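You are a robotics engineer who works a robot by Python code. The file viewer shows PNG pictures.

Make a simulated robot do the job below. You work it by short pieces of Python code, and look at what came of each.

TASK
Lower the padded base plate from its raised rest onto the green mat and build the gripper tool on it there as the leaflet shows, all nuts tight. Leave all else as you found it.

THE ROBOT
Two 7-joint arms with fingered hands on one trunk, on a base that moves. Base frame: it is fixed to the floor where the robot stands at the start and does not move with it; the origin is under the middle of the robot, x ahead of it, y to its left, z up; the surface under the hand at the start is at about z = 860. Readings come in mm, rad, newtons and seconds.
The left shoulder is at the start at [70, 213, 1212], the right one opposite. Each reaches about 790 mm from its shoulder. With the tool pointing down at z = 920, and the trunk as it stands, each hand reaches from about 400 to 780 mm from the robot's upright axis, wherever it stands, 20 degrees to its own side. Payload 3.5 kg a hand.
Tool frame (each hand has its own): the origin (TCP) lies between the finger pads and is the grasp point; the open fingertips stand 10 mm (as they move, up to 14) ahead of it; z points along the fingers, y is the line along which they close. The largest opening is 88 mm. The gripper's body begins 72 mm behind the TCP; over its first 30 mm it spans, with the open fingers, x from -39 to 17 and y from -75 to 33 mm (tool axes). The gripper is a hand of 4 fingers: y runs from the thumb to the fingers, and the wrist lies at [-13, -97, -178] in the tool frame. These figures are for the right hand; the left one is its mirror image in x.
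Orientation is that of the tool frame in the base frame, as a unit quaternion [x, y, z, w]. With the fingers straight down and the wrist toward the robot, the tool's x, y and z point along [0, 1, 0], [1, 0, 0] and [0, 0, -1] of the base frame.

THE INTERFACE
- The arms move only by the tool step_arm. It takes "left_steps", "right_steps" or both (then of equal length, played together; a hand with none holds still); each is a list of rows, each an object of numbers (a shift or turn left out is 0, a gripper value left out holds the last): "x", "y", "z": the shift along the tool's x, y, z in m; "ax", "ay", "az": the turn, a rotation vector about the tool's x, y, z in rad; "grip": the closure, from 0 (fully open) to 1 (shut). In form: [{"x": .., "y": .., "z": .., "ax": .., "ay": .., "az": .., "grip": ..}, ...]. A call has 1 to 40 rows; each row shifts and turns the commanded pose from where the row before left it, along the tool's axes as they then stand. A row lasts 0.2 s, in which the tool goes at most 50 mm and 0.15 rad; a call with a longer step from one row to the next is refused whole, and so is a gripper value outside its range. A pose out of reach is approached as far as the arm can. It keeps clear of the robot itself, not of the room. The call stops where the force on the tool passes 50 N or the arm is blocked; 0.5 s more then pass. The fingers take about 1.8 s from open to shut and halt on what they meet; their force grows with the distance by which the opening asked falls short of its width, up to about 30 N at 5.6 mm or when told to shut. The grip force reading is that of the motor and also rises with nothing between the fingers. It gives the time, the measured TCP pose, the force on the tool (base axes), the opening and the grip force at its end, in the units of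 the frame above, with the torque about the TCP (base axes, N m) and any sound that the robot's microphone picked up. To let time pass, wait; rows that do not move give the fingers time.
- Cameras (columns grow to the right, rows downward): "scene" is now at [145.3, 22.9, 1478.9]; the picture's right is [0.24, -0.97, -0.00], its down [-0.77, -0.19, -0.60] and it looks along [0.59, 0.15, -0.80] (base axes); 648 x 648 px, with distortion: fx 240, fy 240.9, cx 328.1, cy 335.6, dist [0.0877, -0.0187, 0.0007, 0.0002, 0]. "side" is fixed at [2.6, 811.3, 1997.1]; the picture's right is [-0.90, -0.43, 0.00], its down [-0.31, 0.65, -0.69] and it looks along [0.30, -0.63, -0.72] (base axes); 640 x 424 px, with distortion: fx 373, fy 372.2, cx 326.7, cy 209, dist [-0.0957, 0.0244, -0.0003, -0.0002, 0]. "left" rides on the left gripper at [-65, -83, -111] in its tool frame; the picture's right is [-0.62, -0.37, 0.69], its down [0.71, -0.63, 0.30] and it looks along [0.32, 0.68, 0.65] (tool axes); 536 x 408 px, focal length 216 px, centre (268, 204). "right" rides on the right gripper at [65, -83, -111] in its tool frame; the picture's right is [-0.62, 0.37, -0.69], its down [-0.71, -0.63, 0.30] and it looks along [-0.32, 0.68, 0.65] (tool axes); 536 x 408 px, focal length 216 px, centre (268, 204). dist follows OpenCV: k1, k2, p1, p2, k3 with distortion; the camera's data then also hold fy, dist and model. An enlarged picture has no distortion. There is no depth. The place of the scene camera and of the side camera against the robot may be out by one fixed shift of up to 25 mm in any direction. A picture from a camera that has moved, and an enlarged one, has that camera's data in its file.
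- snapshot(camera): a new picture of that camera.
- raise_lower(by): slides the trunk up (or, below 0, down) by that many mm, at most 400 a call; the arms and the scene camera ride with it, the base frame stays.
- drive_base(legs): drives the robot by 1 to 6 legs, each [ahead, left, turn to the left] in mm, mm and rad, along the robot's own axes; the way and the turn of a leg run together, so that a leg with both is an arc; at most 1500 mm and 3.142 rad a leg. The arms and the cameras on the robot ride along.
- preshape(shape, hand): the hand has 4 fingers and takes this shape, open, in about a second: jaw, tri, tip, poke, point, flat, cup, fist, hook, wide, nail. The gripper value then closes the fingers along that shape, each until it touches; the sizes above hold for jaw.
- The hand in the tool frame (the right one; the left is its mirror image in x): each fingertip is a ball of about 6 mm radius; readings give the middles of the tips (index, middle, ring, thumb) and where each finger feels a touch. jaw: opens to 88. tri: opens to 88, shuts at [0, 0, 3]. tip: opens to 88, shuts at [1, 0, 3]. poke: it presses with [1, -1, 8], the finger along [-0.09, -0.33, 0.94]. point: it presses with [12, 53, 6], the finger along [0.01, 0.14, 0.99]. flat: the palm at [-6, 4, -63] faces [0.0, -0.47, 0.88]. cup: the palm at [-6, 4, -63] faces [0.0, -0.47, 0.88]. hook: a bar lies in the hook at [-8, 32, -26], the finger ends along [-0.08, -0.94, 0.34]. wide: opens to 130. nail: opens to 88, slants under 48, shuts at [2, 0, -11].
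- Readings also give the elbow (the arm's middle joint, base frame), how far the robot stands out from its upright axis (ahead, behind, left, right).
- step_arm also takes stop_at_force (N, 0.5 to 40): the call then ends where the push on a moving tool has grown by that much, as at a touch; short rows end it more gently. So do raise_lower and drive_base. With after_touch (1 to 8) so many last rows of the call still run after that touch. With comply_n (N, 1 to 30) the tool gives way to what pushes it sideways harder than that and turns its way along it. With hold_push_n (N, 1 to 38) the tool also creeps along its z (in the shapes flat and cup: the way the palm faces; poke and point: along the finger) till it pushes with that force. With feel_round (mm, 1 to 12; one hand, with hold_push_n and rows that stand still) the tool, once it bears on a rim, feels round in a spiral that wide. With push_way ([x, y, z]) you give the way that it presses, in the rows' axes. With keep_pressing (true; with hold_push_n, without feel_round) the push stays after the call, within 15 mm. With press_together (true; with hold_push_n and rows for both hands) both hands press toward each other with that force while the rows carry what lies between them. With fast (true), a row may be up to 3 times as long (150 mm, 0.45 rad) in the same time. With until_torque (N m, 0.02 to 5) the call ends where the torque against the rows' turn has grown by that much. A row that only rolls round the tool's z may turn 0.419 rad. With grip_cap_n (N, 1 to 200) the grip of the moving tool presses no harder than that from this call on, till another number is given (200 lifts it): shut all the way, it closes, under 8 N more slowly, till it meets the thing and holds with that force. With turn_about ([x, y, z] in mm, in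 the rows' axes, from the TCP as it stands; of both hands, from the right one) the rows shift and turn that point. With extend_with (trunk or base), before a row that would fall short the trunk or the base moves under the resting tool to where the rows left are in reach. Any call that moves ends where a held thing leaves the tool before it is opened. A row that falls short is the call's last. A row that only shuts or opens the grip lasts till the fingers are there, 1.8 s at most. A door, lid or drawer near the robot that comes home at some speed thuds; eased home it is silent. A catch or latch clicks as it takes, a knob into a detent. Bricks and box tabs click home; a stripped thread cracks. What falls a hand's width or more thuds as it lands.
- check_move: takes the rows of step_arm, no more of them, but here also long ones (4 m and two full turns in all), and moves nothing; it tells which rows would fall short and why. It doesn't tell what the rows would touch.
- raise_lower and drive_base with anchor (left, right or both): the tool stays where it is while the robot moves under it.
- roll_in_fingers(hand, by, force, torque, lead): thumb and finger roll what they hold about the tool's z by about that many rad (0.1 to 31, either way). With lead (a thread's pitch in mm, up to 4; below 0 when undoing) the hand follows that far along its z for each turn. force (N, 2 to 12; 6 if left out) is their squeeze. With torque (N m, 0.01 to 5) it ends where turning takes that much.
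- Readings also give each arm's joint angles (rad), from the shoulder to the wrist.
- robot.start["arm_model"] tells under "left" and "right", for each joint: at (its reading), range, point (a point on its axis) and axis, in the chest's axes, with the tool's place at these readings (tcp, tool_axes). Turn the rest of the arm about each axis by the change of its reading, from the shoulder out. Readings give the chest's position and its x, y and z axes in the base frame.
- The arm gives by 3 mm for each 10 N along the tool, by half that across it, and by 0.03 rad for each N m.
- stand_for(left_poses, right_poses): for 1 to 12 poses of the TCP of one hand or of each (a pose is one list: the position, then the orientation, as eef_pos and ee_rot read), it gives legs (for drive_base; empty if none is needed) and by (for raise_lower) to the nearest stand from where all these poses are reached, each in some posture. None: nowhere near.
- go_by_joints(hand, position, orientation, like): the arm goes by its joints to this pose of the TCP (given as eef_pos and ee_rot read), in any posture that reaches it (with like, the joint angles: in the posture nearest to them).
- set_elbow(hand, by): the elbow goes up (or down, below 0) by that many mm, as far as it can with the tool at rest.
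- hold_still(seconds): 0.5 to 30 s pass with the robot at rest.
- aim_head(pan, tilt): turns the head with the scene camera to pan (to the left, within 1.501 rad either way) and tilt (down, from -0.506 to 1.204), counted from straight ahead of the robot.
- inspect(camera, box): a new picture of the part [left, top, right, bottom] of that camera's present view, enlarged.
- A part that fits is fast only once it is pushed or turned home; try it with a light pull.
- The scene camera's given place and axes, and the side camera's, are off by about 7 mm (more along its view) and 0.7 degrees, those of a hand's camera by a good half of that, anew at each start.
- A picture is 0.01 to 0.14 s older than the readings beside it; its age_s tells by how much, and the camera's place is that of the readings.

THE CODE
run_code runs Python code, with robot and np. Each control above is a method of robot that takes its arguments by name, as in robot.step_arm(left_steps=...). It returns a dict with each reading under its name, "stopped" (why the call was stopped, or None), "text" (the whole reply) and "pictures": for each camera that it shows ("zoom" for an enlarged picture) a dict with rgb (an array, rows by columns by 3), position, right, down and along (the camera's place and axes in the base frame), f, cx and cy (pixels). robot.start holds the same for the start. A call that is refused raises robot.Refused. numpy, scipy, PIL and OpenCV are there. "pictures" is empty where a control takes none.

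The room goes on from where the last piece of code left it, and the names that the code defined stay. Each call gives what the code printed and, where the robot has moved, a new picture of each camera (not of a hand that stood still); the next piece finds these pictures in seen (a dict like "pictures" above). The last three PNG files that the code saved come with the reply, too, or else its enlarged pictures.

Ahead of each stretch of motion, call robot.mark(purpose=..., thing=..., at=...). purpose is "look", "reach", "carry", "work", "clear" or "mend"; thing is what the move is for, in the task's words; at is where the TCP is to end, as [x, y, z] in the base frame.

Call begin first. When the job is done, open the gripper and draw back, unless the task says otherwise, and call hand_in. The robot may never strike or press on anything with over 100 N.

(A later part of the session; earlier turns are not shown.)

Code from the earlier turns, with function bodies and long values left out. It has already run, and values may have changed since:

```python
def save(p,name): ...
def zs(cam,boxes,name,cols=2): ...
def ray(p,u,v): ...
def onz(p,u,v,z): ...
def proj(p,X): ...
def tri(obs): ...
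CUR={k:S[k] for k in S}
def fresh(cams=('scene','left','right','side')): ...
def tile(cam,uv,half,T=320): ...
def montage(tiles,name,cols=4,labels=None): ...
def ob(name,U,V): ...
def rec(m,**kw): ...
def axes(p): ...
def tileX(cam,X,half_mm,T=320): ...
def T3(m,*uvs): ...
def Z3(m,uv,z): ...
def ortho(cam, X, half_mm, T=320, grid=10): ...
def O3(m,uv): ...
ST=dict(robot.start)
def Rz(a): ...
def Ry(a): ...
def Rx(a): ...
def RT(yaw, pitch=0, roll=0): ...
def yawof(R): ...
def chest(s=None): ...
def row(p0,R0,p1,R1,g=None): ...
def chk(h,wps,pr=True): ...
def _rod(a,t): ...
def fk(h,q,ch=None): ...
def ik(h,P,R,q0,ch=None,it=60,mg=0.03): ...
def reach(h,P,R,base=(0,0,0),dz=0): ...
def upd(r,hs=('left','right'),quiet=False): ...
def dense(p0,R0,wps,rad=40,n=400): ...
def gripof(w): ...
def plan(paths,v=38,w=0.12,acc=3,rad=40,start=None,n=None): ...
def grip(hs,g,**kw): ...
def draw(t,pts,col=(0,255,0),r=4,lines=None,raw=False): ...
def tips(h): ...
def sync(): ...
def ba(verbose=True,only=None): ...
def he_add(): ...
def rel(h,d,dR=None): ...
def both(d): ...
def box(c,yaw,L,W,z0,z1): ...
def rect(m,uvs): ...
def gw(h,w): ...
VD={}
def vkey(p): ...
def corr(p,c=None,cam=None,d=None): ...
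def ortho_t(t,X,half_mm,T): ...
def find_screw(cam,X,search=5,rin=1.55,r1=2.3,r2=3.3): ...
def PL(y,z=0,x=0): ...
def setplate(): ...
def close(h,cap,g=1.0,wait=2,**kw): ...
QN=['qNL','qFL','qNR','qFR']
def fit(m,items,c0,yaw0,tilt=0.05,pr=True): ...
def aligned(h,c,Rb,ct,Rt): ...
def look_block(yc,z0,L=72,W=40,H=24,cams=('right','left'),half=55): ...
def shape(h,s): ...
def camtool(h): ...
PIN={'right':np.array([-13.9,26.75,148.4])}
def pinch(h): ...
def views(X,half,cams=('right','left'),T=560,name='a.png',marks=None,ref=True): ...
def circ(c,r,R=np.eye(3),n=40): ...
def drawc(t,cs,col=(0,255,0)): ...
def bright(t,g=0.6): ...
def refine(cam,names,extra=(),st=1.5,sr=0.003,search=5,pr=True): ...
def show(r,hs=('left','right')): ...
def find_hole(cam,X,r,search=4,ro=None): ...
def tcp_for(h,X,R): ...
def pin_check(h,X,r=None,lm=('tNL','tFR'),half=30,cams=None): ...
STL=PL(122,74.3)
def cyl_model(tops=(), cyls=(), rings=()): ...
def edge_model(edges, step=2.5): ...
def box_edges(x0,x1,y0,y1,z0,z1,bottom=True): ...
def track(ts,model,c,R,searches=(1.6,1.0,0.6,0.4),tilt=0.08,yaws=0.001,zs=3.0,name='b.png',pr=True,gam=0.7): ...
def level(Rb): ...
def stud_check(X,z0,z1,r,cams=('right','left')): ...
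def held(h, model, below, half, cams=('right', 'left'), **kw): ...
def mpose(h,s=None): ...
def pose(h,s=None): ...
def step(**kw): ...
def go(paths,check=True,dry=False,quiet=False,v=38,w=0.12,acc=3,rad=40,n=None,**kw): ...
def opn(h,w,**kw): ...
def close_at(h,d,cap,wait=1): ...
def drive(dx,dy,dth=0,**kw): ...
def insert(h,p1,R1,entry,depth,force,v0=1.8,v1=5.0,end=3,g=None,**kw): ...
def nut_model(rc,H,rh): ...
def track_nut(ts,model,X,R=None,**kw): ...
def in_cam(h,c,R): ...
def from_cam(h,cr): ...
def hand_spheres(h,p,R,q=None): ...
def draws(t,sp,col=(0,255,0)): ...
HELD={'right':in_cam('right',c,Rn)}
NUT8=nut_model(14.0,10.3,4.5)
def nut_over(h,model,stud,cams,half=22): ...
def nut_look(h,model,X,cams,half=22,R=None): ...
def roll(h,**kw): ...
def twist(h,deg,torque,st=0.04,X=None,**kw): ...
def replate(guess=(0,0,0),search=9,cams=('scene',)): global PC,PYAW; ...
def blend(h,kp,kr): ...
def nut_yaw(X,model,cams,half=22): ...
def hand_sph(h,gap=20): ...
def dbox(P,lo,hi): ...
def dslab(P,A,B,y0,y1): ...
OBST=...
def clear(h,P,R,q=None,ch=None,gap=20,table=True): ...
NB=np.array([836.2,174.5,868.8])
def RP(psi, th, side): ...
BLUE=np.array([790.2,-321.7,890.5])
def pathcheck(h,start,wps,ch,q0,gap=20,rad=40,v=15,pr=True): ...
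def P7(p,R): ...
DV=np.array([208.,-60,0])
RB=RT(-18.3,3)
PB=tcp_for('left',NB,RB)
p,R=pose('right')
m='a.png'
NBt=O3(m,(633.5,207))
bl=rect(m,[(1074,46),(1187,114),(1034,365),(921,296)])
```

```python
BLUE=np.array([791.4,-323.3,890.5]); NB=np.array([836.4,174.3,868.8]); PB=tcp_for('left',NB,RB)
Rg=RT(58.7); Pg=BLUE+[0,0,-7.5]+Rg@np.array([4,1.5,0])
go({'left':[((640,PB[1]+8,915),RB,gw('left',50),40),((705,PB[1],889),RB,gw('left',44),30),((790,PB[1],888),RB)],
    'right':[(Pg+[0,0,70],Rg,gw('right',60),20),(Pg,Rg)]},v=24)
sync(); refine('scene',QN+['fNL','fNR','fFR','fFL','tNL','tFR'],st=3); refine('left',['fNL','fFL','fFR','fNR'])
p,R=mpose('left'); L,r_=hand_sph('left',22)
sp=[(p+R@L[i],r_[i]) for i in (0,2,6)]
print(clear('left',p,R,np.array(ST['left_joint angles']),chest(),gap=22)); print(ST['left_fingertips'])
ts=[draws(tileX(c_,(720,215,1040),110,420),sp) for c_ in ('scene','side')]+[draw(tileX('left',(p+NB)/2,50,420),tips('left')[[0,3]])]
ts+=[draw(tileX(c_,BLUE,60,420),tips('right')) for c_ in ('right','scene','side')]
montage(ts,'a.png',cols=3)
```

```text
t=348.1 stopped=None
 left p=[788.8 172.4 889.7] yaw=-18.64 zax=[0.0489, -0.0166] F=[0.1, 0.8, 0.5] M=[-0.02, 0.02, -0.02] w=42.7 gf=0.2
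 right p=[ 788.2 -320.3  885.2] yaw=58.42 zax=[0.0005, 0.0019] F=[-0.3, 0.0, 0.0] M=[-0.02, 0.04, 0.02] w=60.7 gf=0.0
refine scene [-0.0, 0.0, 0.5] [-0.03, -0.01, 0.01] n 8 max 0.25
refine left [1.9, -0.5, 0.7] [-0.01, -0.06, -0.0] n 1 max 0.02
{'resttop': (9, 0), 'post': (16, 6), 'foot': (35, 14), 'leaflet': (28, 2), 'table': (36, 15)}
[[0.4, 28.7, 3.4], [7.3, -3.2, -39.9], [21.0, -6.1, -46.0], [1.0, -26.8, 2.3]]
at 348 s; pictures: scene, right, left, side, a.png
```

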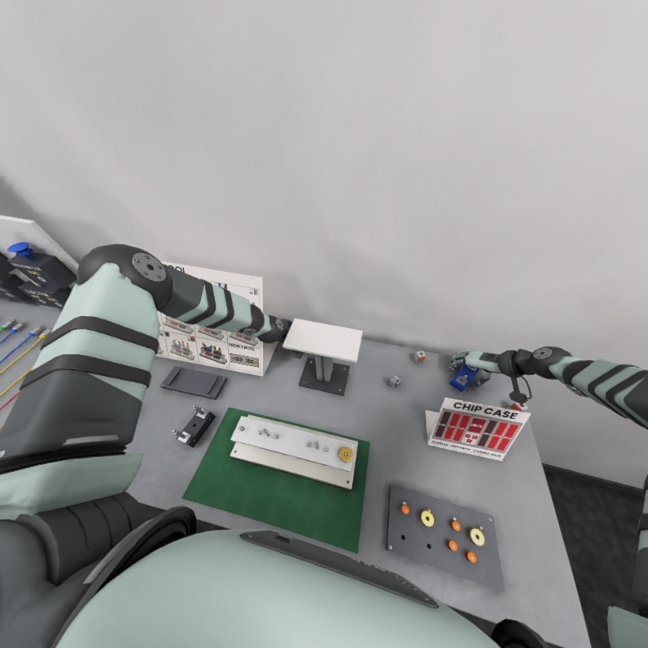

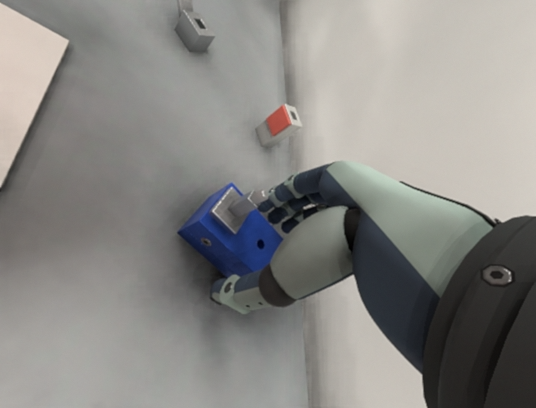

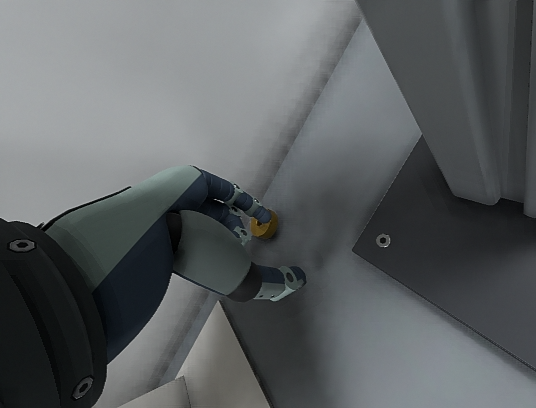

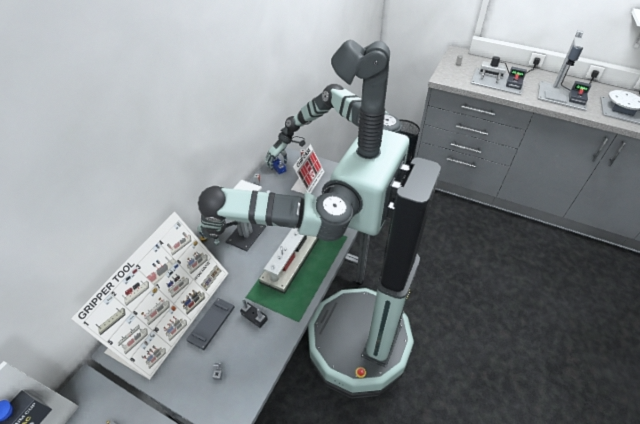

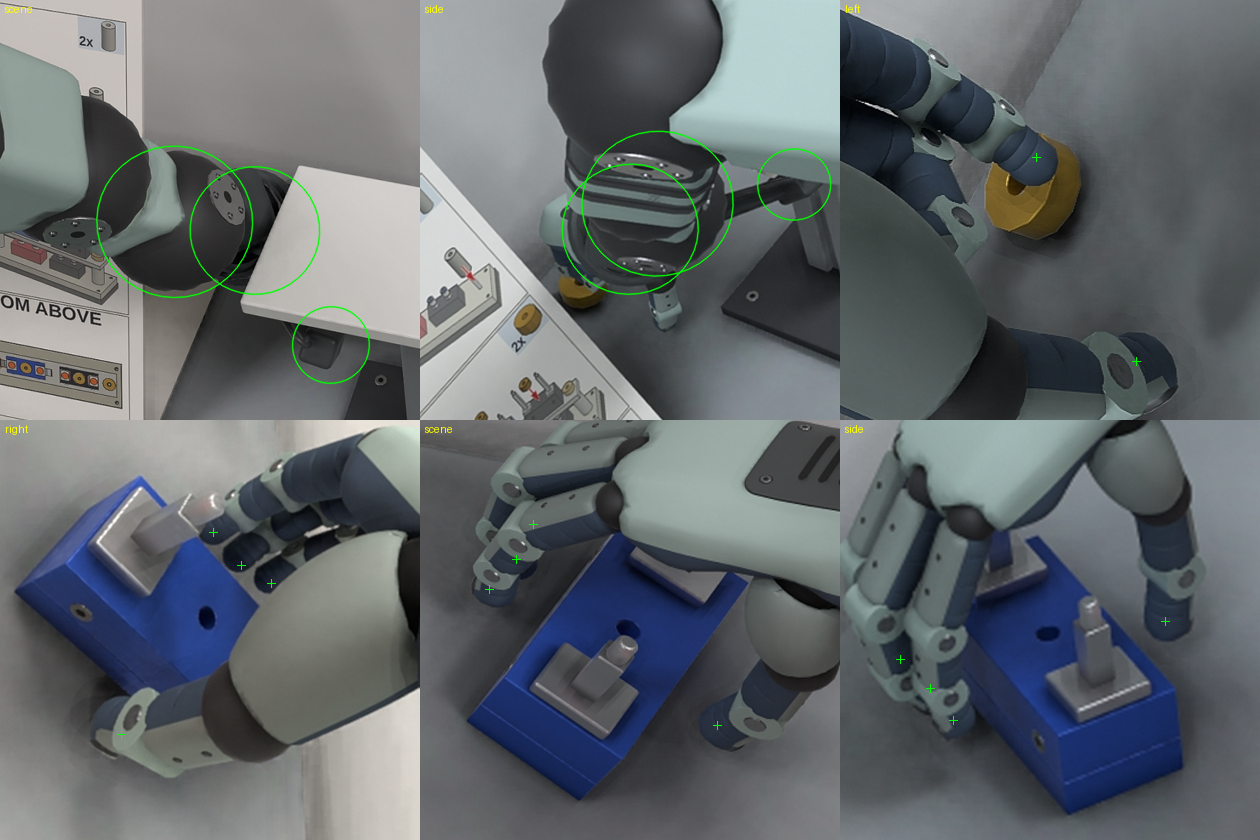

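```python
m='a.png'; q=corr(CUR['left']); tp=tips('left')[[0,3]]+VD[vkey(CUR['left'])][:3]*0.5; E=[]
for X,uv in zip(tp,[(1034,161),(1141,367)]):
    t,u,v=ob(m,*uv); o,d=ray(corr(t),u,v); E.append(o+d*np.linalg.norm(X-o))
pm=(E[0]+E[1])/2; p,R=mpose('left'); print(R.T@(E[0]-p),R.T@(E[1]-p))
pm=pm+R@np.array([0,-1.8,0]); PIN['left']=axes(q).T@(pm-q['position']); print(PIN,pinch('left'))
d=NB+[0,0,1.5]-pinch('left'); print(d)
p,R=pose('left')
r=go({'left':[(p+[d[0],d[1],-1],R,None,7),(p+d,R)]},v=6,acc=2,stop_at_force=5)
close_at('right',(0.3,0,-2.0),18,2)
sync(); refine('left',['fNL','fFL','fFR','fNR'])
print(clear('left',*mpose('left'),gap=22))
ts=[tileX('left',NB,22,420)]
c,Rn=track_nut(ts,NUT8,NB+[0,0,5.2],tilt=0.0005,zs=0.3); print(c-pinch('left'))
montage([draw(tileX(c_,NB,40,420),[pinch('left')]) for c_ in ('left','side')]+[tileX('scene',(760,215,1040),90,420)],'a.png',cols=3)
```

```text
[ 1.6 28.7  3.5] [  1.  -27.8   3. ]
{'right': array([-13.9,  26.8, 148.4]), 'left': array([  7.9,  28.8, 154.1])} [788.1 174.  886.4]
[ 48.3   0.3 -16.1]
t=351.2 stopped=None
 left p=[837.4 174.4 872.3] yaw=-18.64 zax=[0.05, -0.0182] F=[-0.3, 0.4, -0.3] M=[-0.01, -0.02, 0.02] w=42.7 gf=0.2
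t=353.5 stopped=None
 right p=[ 787.6 -320.5  882.3] yaw=58.57 zax=[0.0005, 0.0019] F=[0.0, 0.0, 0.9] M=[0.0, 0.0, 0.01] w=28.6 gf=17.6
  [right_mean force] [-0.24, -0.07, 0.36]
  [right_touch] [[5.2, 17.2, 3.0], [-8.8, 15.4, 2.6], [-23.4, 15.2, 0.2], [-0.2, -22.8, 2.8]]
refine left [1.6, -1.1, 0.1] [-0.03, -0.04, -0.0] n 1 max 0.01
{'resttop': (12, 0), 'post': (18, 6), 'leaflet': (9, 0), 'wall': (13, 22), 'table': (18, 15)}
track c [834.97, 174.34, 874.53] axis [0.0, 0.0] yaw 2.52 inl 102 / 104 med 0.07
[-1.2 -0.5  4.7]
at 354 s; pictures: scene, right, left, side, b.png, a.png
```

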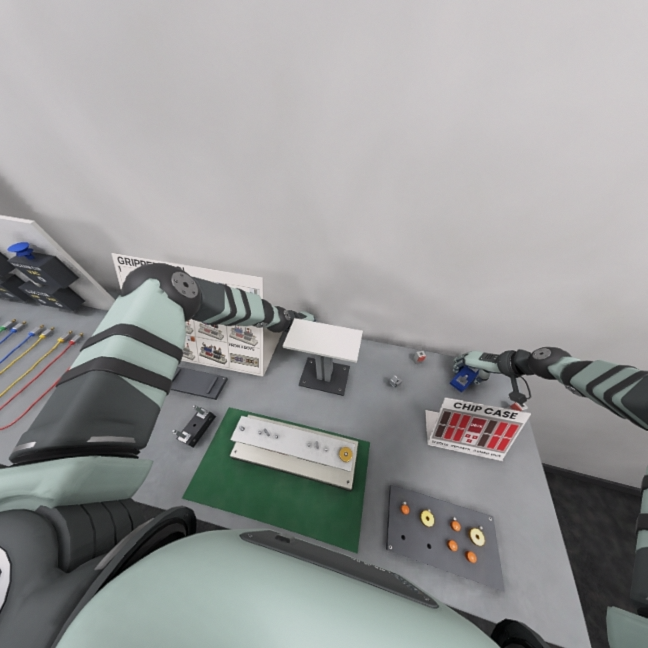

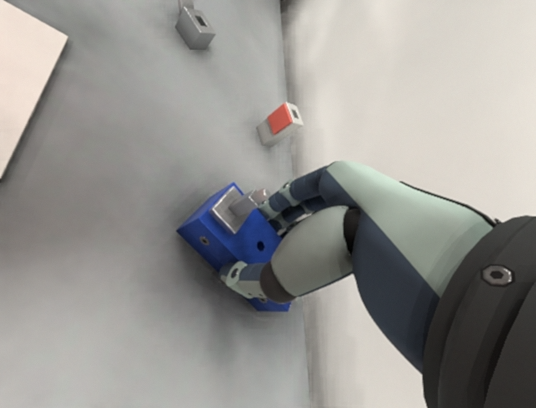

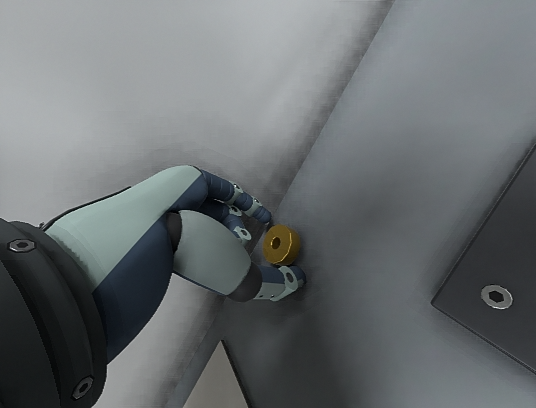

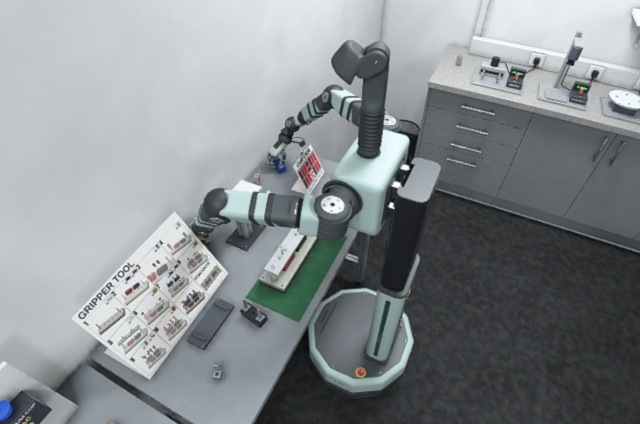

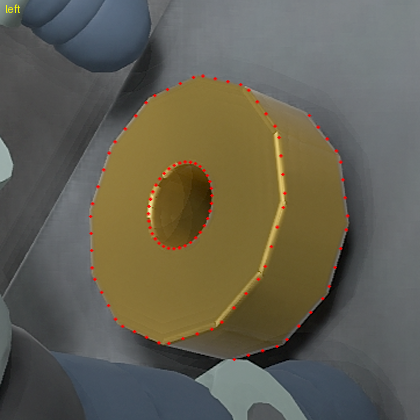

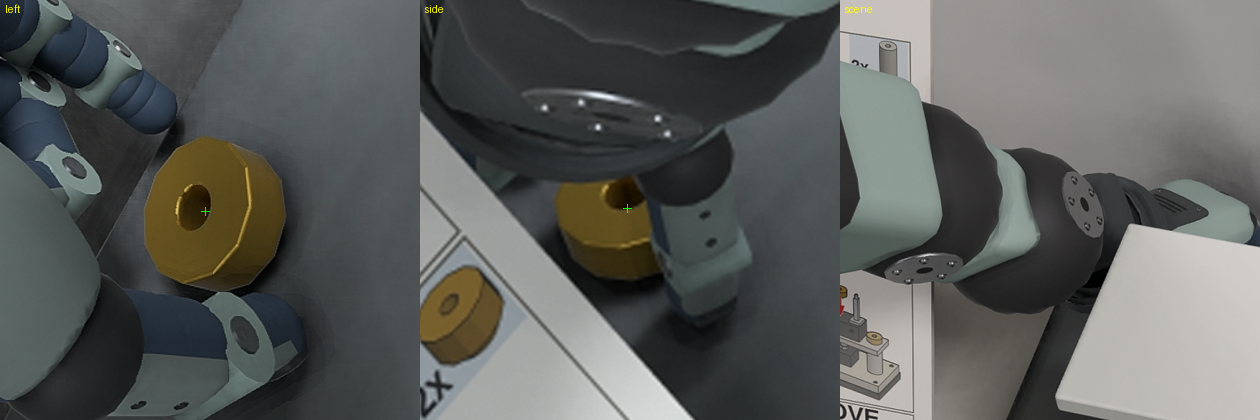

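```python
close_at('left',(-1.0,-0.4,-0.5),10,1)
assert 17<ST['left_grip_width']<30
robot.mark(purpose='carry',thing='big brass nut',at=[483,223,968])
p,R=pose('left'); pr,Rr=pose('right')
go({'left':[(p+[-4,0,14],R,None,6),((705,p[1],888),R,None,30),((640,p[1]+8,915),R,None,35),((628,235,1008),RT(-25))],
    'right':[(pr+[0,0,165],Rr,None,45),((708,-120,1040),Rr)]},v=24)
drive(-210,62)
```

```text
t=355.6 stopped=None
 left p=[837.1 175.  872.1] yaw=-18.64 zax=[0.05, -0.0182] F=[1.1, -0.2, 0.5] M=[0.0, 0.0, 0.04] w=23.4 gf=9.8
  [left_mean force] [0.12, -0.04, 0.26]
  [left_touch] [[0.4, 13.1, 3.0], None, None, [-0.5, -14.0, 1.8]]
t=360.5 stopped=None
 left p=[ 627.5  234.8 1007.3] yaw=-25.07 zax=[0.0011, -0.0017] F=[0.1, 0.6, -0.4] M=[0.02, -0.02, 0.0] w=23.1 gf=10.3
 right p=[ 709.3 -120.7 1039. ] yaw=58.57 zax=[-0.0019, 0.0005] F=[-0.5, -0.9, -2.9] M=[0.03, 0.0, 0.05] w=28.0 gf=18.2
  [left_touch] [[-1.2, 12.7, 3.3], None, None, [0.1, -12.9, 1.9]]
  [right_touch] [[4.4, 16.6, 2.5], [-8.6, 16.5, 4.2], [-22.5, 16.7, 0.4], [-1.2, -21.7, 1.6]]
t=362.7 stopped=None
 left p=[ 418.3  297.7 1008.3] yaw=-24.91 zax=[0.0028, -0.0006] F=[-0.9, 1.0, -1.0] M=[-0.03, -0.01, -0.03] w=23.1 gf=10.3
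 right p=[ 499.   -56.3 1040.2] yaw=58.42 zax=[0.0019, -0.0005] F=[0.0, -0.7, -1.7] M=[0.06, -0.03, 0.01] w=28.0 gf=18.4
  [left_touch] [[-0.9, 12.5, 3.1], None, None, [0.2, -13.7, 1.9]]
  [right_touch] [[5.1, 17.0, 3.1], [-8.6, 15.5, 4.5], [-22.8, 16.0, 0.6], [-0.2, -22.5, 2.0]]
base [1.5, 40.2, -0.004] trunk [-830.0, 10.0]
at 363 s; pictures: scene, right, left, side
```

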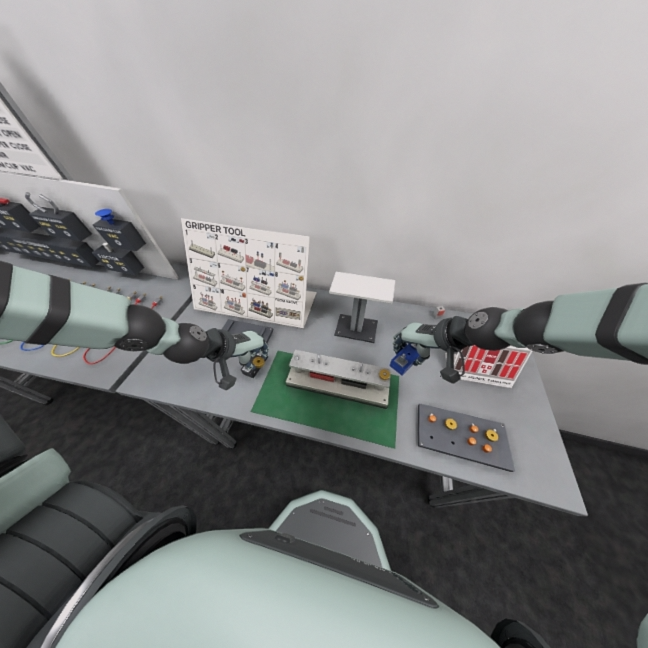

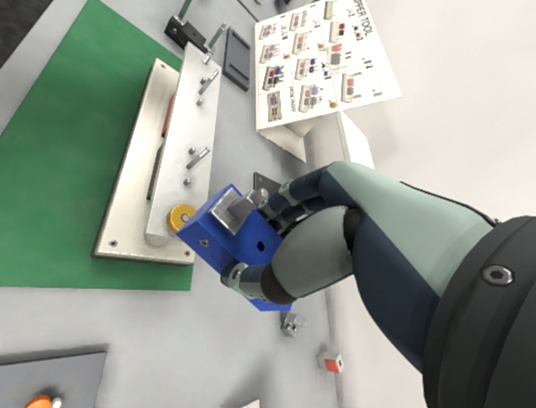

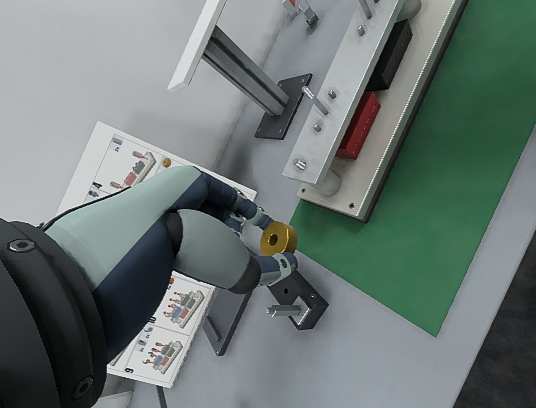

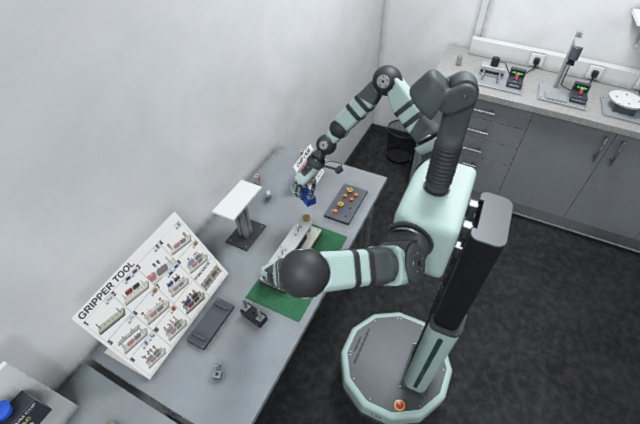

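```python
replate()
refine('left',QN+['fNL','fNR','fFR','fFL'])
X=pinch('left')+[0,0,4.5]
ts=[tileX(c_,X-[0,0,5],22,420) for c_ in ('left','scene')]
c,Rn=track_nut(ts,NUT8,X); print(c-pinch('left'))
HELD['left']=in_cam('left',c,Rn)
p,R=pose('left'); off=R.T@(c-p); print(off)
Rt=RT(-28,1.0); Pt=STL+[0,0,13.6+3.5]-Rt@off
go({'left':[(Pt+[-4,8,18],Rt,None,15),(Pt,Rt)]},v=20)
c,Rn=nut_over('left',NUT8,STL,('left','scene','right')); print(STL)
```

```text
refine scene [0.5, 0.2, -0.0] [-0.01, 0.03, -0.01] n 6 max 0.17
NL [442.5 239.1 890.1] [-0.1 -0.1  0. ]
NR [443.3 -36.9 890.1] [ 0.1 -0.   0. ]
plate [482.0, 101.17, 0.16] res 0.0 was [482.  101.2 890. ] 0.13963882167050967
refine left [1.9, 0.7, 0.8] [-0.01, 0.05, -0.06] n 6 max 0.15
track c [416.79, 297.65, 1010.92] axis [0.0531, -0.0407] yaw -3.88 inl 179 / 185 med 0.08
[ 2.  -1.6  5.5]
[-0.7 -1.3 -2.6]
t=364.7 stopped=None
 left p=[484.3 222.5 979.5] yaw=-27.58 zax=[0.0189, -0.0119] F=[-0.2, -0.5, -1.7] M=[-0.03, -0.02, -0.04] w=23.1 gf=9.9
  [left_touch] [[-1.5, 12.4, 3.2], None, None, [-0.4, -13.0, 2.2]]
refine left [1.6, -0.7, 0.2] [0.0, 0.14, -0.1] n 5 max 0.19
refine scene [0.1, -0.0, -0.2] [0.01, 0.01, 0.02] n 7 max 0.23
refine right [-1.1, -1.3, 0.6] [-0.18, 0.03, 0.04] n 4 max 0.1
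from hand [483.6 222.1 980.5] [0.034, -0.032]
track c [483.85, 222.31, 980.35] axis [0.0351, -0.0264] yaw -5.76 inl 255 / 282 med 0.09
[481.7 223.2 964.3]
at 365 s; pictures: scene, left, side, b.png, a.png
```

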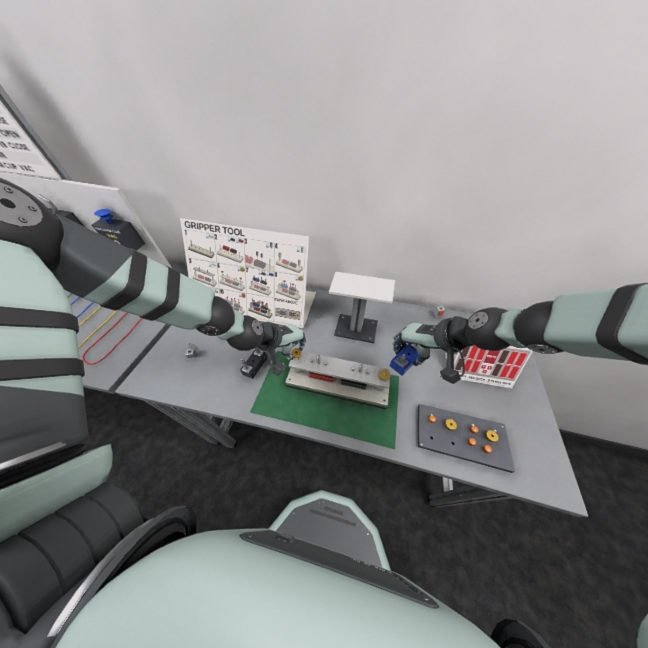

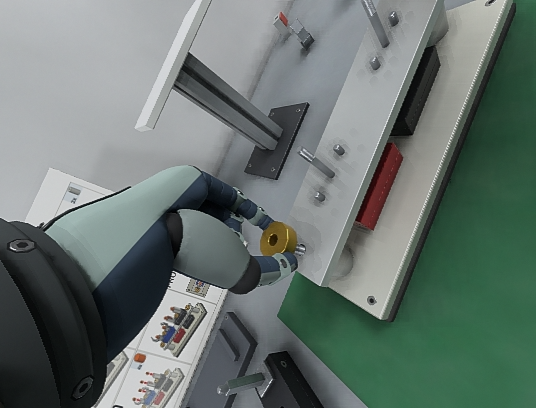

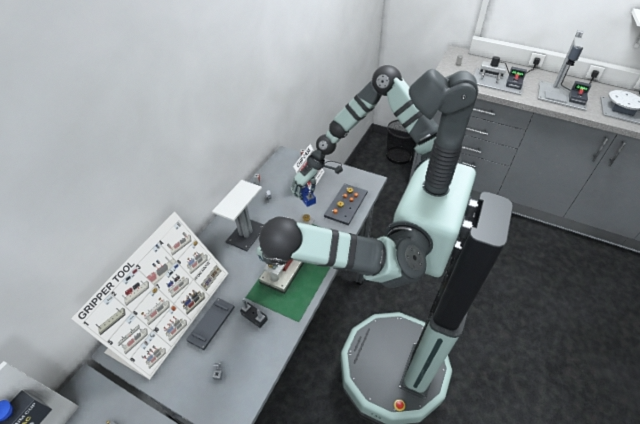

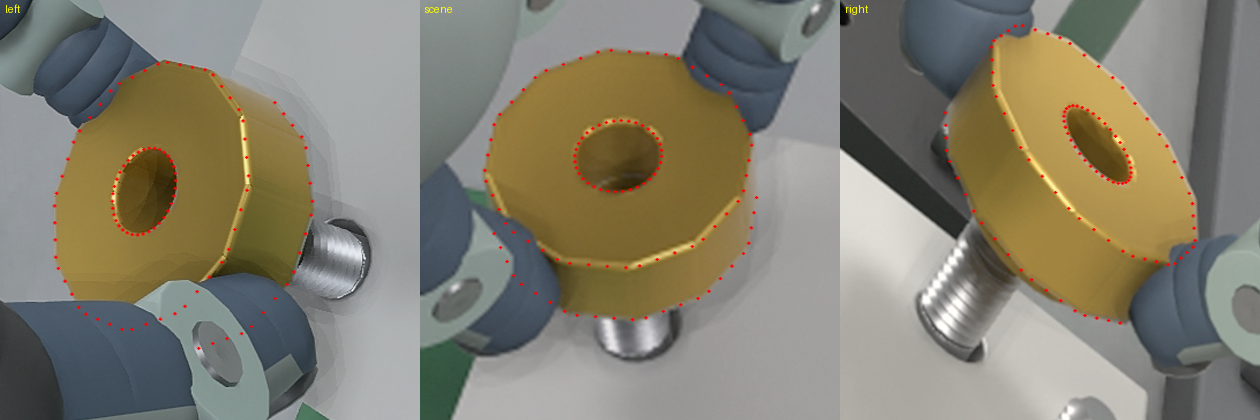

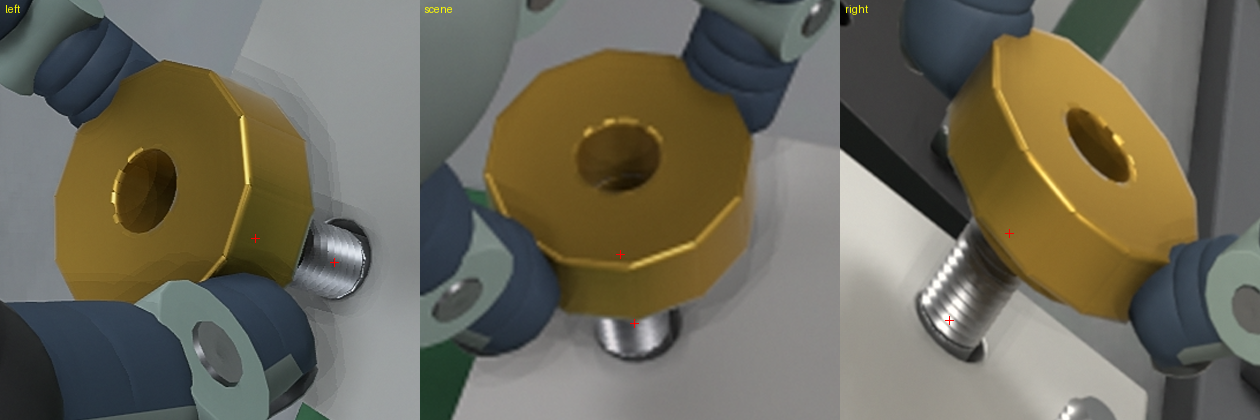

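```python
import inspect as _i
print(ST.keys())
print(pose('left'), pose('right'))
```

```text
dict_keys(['stopped', 'text', 'time', 'left_eef_pos', 'left_ee_rot', 'left_ft_force', 'left_moment', 'left_grip_width', 'left_gripper_force', 'left_shape', 'left_fingertips', 'left_joint angles', 'left_elbow', 'right_eef_pos', 'right_ee_rot', 'right_ft_force', 'right_moment', 'right_grip_width', 'right_gripper_force', 'right_shape', 'right_fingertips', 'right_joint angles', 'right_elbow', 'trunk travel left (down, up)', 'robot x, y, heading', 'stands out', 'chest position', 'chest axes', 'head pan, tilt', 'pictures', 'arm_model', "left joints allow a turn about the tool's z of", "right joints allow a turn about the tool's z of", 'left_mean force', 'left_touch', 'right_mean force', 'right_touch', 'stopped in row 5 (left hand)', 'stopped in row 7 (right hand)', 'right_still pressing with', 'fingers rolled', 'strokes', 'heard', 'stopped in row 6 (right hand)', 'stopped in row 12 (right hand)'])
(array([483.8, 222.8, 979.2]), array([[ 0.5,  0.9,  0. ],
       [ 0.9, -0.5, -0. ],
       [-0. ,  0. , -1. ]])) (array([ 499. ,  -56.3, 1040.2]), array([[-0.9,  0.5,  0. ],
       [ 0.5,  0.9,  0. ],
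       [-0. ,  0. , -1. ]]))
at 365 s; pictures: none, as the robot has not moved
```

```python
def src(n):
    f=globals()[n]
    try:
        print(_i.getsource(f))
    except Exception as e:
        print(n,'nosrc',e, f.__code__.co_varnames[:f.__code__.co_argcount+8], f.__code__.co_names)
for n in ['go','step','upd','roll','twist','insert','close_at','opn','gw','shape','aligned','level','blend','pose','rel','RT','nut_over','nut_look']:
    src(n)
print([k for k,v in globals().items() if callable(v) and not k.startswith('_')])
```

```text
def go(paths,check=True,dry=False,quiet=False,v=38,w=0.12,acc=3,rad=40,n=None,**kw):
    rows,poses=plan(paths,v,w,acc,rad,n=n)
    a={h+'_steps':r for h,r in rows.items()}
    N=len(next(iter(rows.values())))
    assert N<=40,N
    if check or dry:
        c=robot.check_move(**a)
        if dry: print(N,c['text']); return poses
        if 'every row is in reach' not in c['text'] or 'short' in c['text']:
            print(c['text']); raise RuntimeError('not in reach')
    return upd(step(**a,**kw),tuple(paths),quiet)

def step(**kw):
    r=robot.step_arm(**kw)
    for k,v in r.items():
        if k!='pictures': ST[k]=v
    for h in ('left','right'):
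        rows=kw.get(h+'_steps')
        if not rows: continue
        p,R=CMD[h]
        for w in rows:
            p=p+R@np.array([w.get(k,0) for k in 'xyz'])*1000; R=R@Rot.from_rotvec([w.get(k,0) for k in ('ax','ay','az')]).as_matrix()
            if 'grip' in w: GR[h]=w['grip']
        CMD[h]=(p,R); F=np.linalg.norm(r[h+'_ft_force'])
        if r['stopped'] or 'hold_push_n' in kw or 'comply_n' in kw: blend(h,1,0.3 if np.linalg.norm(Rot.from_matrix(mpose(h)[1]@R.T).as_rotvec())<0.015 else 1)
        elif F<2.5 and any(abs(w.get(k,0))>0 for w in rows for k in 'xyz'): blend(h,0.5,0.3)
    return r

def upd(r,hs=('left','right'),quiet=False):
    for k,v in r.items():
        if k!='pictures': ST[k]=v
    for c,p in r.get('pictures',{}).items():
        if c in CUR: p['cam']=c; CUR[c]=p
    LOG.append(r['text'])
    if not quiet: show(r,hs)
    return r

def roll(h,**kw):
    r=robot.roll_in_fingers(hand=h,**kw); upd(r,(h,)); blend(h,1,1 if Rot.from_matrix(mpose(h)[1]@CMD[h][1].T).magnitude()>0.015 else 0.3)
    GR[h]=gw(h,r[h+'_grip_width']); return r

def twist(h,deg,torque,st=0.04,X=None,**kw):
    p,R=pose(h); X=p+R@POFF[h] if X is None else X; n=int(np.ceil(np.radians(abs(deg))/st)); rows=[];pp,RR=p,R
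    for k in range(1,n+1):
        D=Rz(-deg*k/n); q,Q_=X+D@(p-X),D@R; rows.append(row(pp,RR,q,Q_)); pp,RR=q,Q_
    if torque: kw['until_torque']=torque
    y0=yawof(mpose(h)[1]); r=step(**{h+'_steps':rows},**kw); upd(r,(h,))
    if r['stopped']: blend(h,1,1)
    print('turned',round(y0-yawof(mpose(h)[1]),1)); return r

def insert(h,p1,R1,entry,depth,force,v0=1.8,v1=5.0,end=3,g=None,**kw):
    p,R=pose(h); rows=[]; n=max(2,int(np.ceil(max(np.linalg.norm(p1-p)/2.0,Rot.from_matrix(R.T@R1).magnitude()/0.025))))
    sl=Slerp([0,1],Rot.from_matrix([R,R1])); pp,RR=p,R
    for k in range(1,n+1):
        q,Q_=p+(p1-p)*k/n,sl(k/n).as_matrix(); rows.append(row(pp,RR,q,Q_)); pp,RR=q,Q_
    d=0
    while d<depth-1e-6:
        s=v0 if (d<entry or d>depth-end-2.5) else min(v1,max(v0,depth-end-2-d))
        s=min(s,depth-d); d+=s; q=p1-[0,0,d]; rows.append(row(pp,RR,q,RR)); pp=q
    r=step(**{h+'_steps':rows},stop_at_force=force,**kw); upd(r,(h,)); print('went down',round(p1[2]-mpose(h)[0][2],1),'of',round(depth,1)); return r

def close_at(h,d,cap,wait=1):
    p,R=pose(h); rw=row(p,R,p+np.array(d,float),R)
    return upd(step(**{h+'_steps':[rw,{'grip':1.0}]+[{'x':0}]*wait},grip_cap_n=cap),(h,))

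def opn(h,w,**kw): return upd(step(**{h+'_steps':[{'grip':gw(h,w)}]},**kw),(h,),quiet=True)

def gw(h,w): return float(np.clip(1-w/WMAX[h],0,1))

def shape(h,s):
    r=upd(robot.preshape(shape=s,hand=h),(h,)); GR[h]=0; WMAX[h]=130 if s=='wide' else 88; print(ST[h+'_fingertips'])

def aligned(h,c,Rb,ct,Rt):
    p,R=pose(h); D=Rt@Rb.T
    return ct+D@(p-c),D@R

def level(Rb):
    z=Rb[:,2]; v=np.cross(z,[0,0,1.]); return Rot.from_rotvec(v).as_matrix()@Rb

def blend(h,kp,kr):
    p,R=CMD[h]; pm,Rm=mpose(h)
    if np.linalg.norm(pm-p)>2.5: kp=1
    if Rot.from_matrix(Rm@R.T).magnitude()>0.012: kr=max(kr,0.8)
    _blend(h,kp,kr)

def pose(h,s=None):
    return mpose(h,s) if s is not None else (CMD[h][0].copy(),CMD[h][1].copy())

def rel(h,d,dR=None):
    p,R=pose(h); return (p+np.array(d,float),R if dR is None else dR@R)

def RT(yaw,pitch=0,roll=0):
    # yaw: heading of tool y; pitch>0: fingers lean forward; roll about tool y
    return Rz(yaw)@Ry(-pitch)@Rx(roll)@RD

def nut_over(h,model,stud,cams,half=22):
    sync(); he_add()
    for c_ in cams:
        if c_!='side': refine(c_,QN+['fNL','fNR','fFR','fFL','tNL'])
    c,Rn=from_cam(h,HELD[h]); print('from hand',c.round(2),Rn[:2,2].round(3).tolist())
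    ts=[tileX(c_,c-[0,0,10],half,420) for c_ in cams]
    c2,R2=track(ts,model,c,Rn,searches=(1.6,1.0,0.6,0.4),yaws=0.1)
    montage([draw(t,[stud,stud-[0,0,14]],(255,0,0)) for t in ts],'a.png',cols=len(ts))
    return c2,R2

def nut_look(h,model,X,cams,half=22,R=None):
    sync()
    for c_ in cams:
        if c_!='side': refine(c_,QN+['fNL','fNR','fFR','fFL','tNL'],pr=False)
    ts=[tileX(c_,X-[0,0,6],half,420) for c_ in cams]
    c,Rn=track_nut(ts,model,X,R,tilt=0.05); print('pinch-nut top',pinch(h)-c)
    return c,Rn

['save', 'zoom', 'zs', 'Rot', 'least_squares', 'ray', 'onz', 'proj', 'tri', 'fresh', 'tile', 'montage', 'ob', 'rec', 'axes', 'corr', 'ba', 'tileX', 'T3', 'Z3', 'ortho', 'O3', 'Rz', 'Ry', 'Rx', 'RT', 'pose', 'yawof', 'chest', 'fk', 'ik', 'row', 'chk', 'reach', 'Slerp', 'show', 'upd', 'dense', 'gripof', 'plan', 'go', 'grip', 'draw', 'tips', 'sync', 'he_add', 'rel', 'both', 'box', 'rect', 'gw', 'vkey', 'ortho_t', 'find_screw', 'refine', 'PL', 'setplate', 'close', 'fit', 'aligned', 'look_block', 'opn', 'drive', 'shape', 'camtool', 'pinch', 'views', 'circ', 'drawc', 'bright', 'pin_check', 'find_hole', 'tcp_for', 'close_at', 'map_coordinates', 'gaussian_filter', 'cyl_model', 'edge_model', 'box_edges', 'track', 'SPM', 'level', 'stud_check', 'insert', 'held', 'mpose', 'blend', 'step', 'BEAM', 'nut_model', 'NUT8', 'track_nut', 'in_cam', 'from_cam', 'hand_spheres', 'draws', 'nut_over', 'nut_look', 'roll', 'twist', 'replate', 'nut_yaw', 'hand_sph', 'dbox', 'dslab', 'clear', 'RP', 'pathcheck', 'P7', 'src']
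at 365 s; pictures: none, as the robot has not moved
```

```python
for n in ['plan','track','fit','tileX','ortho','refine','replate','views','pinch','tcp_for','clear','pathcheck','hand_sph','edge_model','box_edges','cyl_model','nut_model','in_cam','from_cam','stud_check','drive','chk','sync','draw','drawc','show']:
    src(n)
print(OBST)
c,Rn=nut_over('left',NUT8(),STL,('scene','right','left')) if callable(NUT8) and False else (c,Rn)
print(c,Rn,STL)
```

```text
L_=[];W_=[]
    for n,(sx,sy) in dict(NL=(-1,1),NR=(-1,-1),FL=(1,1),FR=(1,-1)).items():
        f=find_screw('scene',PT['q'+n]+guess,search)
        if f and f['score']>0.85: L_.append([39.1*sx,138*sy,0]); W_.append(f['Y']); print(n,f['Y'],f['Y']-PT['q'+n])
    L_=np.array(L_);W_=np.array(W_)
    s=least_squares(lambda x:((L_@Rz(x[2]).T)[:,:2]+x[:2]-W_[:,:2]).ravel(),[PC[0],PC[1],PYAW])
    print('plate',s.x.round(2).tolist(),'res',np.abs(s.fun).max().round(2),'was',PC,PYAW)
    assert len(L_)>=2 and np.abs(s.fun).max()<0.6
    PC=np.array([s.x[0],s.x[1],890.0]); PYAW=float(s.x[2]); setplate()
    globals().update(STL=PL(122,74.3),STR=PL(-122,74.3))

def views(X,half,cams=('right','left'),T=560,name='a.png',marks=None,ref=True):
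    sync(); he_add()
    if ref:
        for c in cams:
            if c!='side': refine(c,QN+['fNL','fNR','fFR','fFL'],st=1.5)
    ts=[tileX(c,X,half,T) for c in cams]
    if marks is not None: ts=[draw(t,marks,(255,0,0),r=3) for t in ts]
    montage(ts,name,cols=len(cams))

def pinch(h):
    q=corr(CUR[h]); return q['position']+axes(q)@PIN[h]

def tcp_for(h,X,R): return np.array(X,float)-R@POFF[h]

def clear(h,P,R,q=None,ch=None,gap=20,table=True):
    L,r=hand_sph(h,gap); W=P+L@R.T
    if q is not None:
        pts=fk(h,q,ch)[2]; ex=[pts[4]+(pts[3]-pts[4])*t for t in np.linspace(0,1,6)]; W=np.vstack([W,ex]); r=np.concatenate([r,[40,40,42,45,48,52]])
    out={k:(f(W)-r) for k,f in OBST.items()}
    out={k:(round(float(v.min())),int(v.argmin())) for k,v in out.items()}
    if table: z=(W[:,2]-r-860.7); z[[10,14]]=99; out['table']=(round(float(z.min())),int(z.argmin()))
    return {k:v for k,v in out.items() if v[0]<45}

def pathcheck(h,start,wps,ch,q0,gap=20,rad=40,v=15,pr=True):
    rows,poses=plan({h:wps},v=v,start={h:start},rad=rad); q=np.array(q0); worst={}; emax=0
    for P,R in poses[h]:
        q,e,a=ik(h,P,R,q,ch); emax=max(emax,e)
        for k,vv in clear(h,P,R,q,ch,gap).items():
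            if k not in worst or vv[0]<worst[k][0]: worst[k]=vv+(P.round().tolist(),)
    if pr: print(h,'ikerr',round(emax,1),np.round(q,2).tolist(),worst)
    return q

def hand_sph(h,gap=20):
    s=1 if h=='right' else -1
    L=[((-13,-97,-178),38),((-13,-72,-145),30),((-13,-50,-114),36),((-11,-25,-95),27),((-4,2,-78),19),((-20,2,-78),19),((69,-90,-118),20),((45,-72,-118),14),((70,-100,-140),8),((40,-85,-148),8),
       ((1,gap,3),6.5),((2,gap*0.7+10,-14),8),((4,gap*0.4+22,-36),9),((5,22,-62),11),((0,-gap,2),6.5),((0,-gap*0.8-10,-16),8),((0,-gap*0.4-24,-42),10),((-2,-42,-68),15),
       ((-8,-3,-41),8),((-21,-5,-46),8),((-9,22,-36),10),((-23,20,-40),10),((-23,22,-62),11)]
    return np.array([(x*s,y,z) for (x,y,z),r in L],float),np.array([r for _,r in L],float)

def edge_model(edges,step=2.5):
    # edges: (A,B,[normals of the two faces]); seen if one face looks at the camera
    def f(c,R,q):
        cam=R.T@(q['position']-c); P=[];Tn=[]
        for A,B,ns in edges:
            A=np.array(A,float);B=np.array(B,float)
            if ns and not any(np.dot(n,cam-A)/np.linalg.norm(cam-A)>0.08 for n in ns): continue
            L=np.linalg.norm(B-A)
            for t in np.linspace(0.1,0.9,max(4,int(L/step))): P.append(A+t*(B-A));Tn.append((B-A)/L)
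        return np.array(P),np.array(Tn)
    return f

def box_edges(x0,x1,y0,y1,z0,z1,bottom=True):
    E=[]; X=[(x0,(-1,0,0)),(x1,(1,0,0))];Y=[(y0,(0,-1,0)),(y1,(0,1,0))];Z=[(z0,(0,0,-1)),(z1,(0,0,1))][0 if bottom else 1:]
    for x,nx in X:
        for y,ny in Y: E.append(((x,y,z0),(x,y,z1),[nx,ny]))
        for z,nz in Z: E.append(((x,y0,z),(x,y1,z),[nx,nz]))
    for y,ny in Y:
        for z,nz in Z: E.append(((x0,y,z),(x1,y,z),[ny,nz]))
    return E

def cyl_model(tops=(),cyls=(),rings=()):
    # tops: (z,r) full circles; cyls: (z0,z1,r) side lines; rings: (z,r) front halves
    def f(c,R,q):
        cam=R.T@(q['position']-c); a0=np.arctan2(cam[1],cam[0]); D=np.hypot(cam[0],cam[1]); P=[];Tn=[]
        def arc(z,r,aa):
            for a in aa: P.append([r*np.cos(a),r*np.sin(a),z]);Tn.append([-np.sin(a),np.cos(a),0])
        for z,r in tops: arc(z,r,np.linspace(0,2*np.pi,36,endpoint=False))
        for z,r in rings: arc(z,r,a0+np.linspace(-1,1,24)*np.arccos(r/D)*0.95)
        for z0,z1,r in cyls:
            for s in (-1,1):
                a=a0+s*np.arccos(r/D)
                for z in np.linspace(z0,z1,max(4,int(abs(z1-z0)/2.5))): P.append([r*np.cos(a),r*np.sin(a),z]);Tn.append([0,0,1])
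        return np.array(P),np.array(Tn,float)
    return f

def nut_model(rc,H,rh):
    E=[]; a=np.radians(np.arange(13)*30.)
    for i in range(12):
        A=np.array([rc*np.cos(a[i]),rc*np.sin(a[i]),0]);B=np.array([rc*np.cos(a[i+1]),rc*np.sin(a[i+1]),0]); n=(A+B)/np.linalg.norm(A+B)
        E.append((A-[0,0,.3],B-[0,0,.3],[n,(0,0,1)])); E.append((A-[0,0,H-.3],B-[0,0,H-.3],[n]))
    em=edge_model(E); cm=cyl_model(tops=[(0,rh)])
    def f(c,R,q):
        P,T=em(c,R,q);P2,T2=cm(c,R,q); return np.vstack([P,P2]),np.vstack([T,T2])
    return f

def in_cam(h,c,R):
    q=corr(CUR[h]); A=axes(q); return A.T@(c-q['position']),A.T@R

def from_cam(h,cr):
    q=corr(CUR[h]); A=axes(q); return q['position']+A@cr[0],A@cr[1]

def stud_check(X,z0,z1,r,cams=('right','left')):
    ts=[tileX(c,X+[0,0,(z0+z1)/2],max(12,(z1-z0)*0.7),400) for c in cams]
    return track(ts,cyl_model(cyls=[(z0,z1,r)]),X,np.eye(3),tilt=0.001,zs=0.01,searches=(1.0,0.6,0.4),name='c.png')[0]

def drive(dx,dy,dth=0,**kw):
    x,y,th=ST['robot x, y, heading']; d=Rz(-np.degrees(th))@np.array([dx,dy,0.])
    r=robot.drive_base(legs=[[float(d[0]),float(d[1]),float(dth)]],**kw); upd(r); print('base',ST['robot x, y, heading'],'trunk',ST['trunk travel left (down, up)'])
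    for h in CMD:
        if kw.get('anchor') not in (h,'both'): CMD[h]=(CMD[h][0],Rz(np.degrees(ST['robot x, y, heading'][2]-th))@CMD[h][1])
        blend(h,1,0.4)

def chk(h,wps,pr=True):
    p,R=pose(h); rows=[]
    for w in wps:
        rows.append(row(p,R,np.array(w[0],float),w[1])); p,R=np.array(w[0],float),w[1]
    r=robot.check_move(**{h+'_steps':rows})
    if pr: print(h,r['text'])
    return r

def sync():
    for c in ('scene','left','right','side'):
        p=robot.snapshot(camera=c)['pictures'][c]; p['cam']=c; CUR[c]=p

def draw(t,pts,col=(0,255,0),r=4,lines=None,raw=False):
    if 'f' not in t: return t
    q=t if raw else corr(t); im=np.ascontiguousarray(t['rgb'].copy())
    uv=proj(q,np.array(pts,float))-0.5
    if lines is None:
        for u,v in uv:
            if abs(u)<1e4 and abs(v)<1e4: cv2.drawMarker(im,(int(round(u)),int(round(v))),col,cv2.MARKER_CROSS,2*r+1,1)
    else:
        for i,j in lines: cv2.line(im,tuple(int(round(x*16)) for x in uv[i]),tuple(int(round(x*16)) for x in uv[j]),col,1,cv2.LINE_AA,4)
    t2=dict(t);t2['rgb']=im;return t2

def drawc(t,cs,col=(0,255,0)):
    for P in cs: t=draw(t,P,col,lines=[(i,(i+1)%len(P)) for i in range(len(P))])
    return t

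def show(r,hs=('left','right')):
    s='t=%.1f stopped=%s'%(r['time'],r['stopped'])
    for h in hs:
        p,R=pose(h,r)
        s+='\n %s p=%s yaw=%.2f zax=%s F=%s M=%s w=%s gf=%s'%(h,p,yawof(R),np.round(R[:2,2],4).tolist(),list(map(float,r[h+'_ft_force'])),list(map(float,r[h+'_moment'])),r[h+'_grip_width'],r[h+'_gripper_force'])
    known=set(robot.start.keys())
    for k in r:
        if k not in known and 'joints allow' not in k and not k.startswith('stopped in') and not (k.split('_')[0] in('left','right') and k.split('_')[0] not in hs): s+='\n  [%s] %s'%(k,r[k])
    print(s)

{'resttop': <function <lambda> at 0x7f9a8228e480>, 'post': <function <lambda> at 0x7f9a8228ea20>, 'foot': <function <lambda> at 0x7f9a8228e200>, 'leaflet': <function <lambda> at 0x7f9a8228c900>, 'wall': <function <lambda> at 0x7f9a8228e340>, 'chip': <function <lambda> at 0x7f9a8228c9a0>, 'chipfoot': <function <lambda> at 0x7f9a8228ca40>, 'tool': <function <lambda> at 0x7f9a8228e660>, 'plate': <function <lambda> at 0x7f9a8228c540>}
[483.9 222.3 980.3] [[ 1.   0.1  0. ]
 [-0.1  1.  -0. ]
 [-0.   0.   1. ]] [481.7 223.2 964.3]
at 365 s; pictures: none, as the robot has not moved
```

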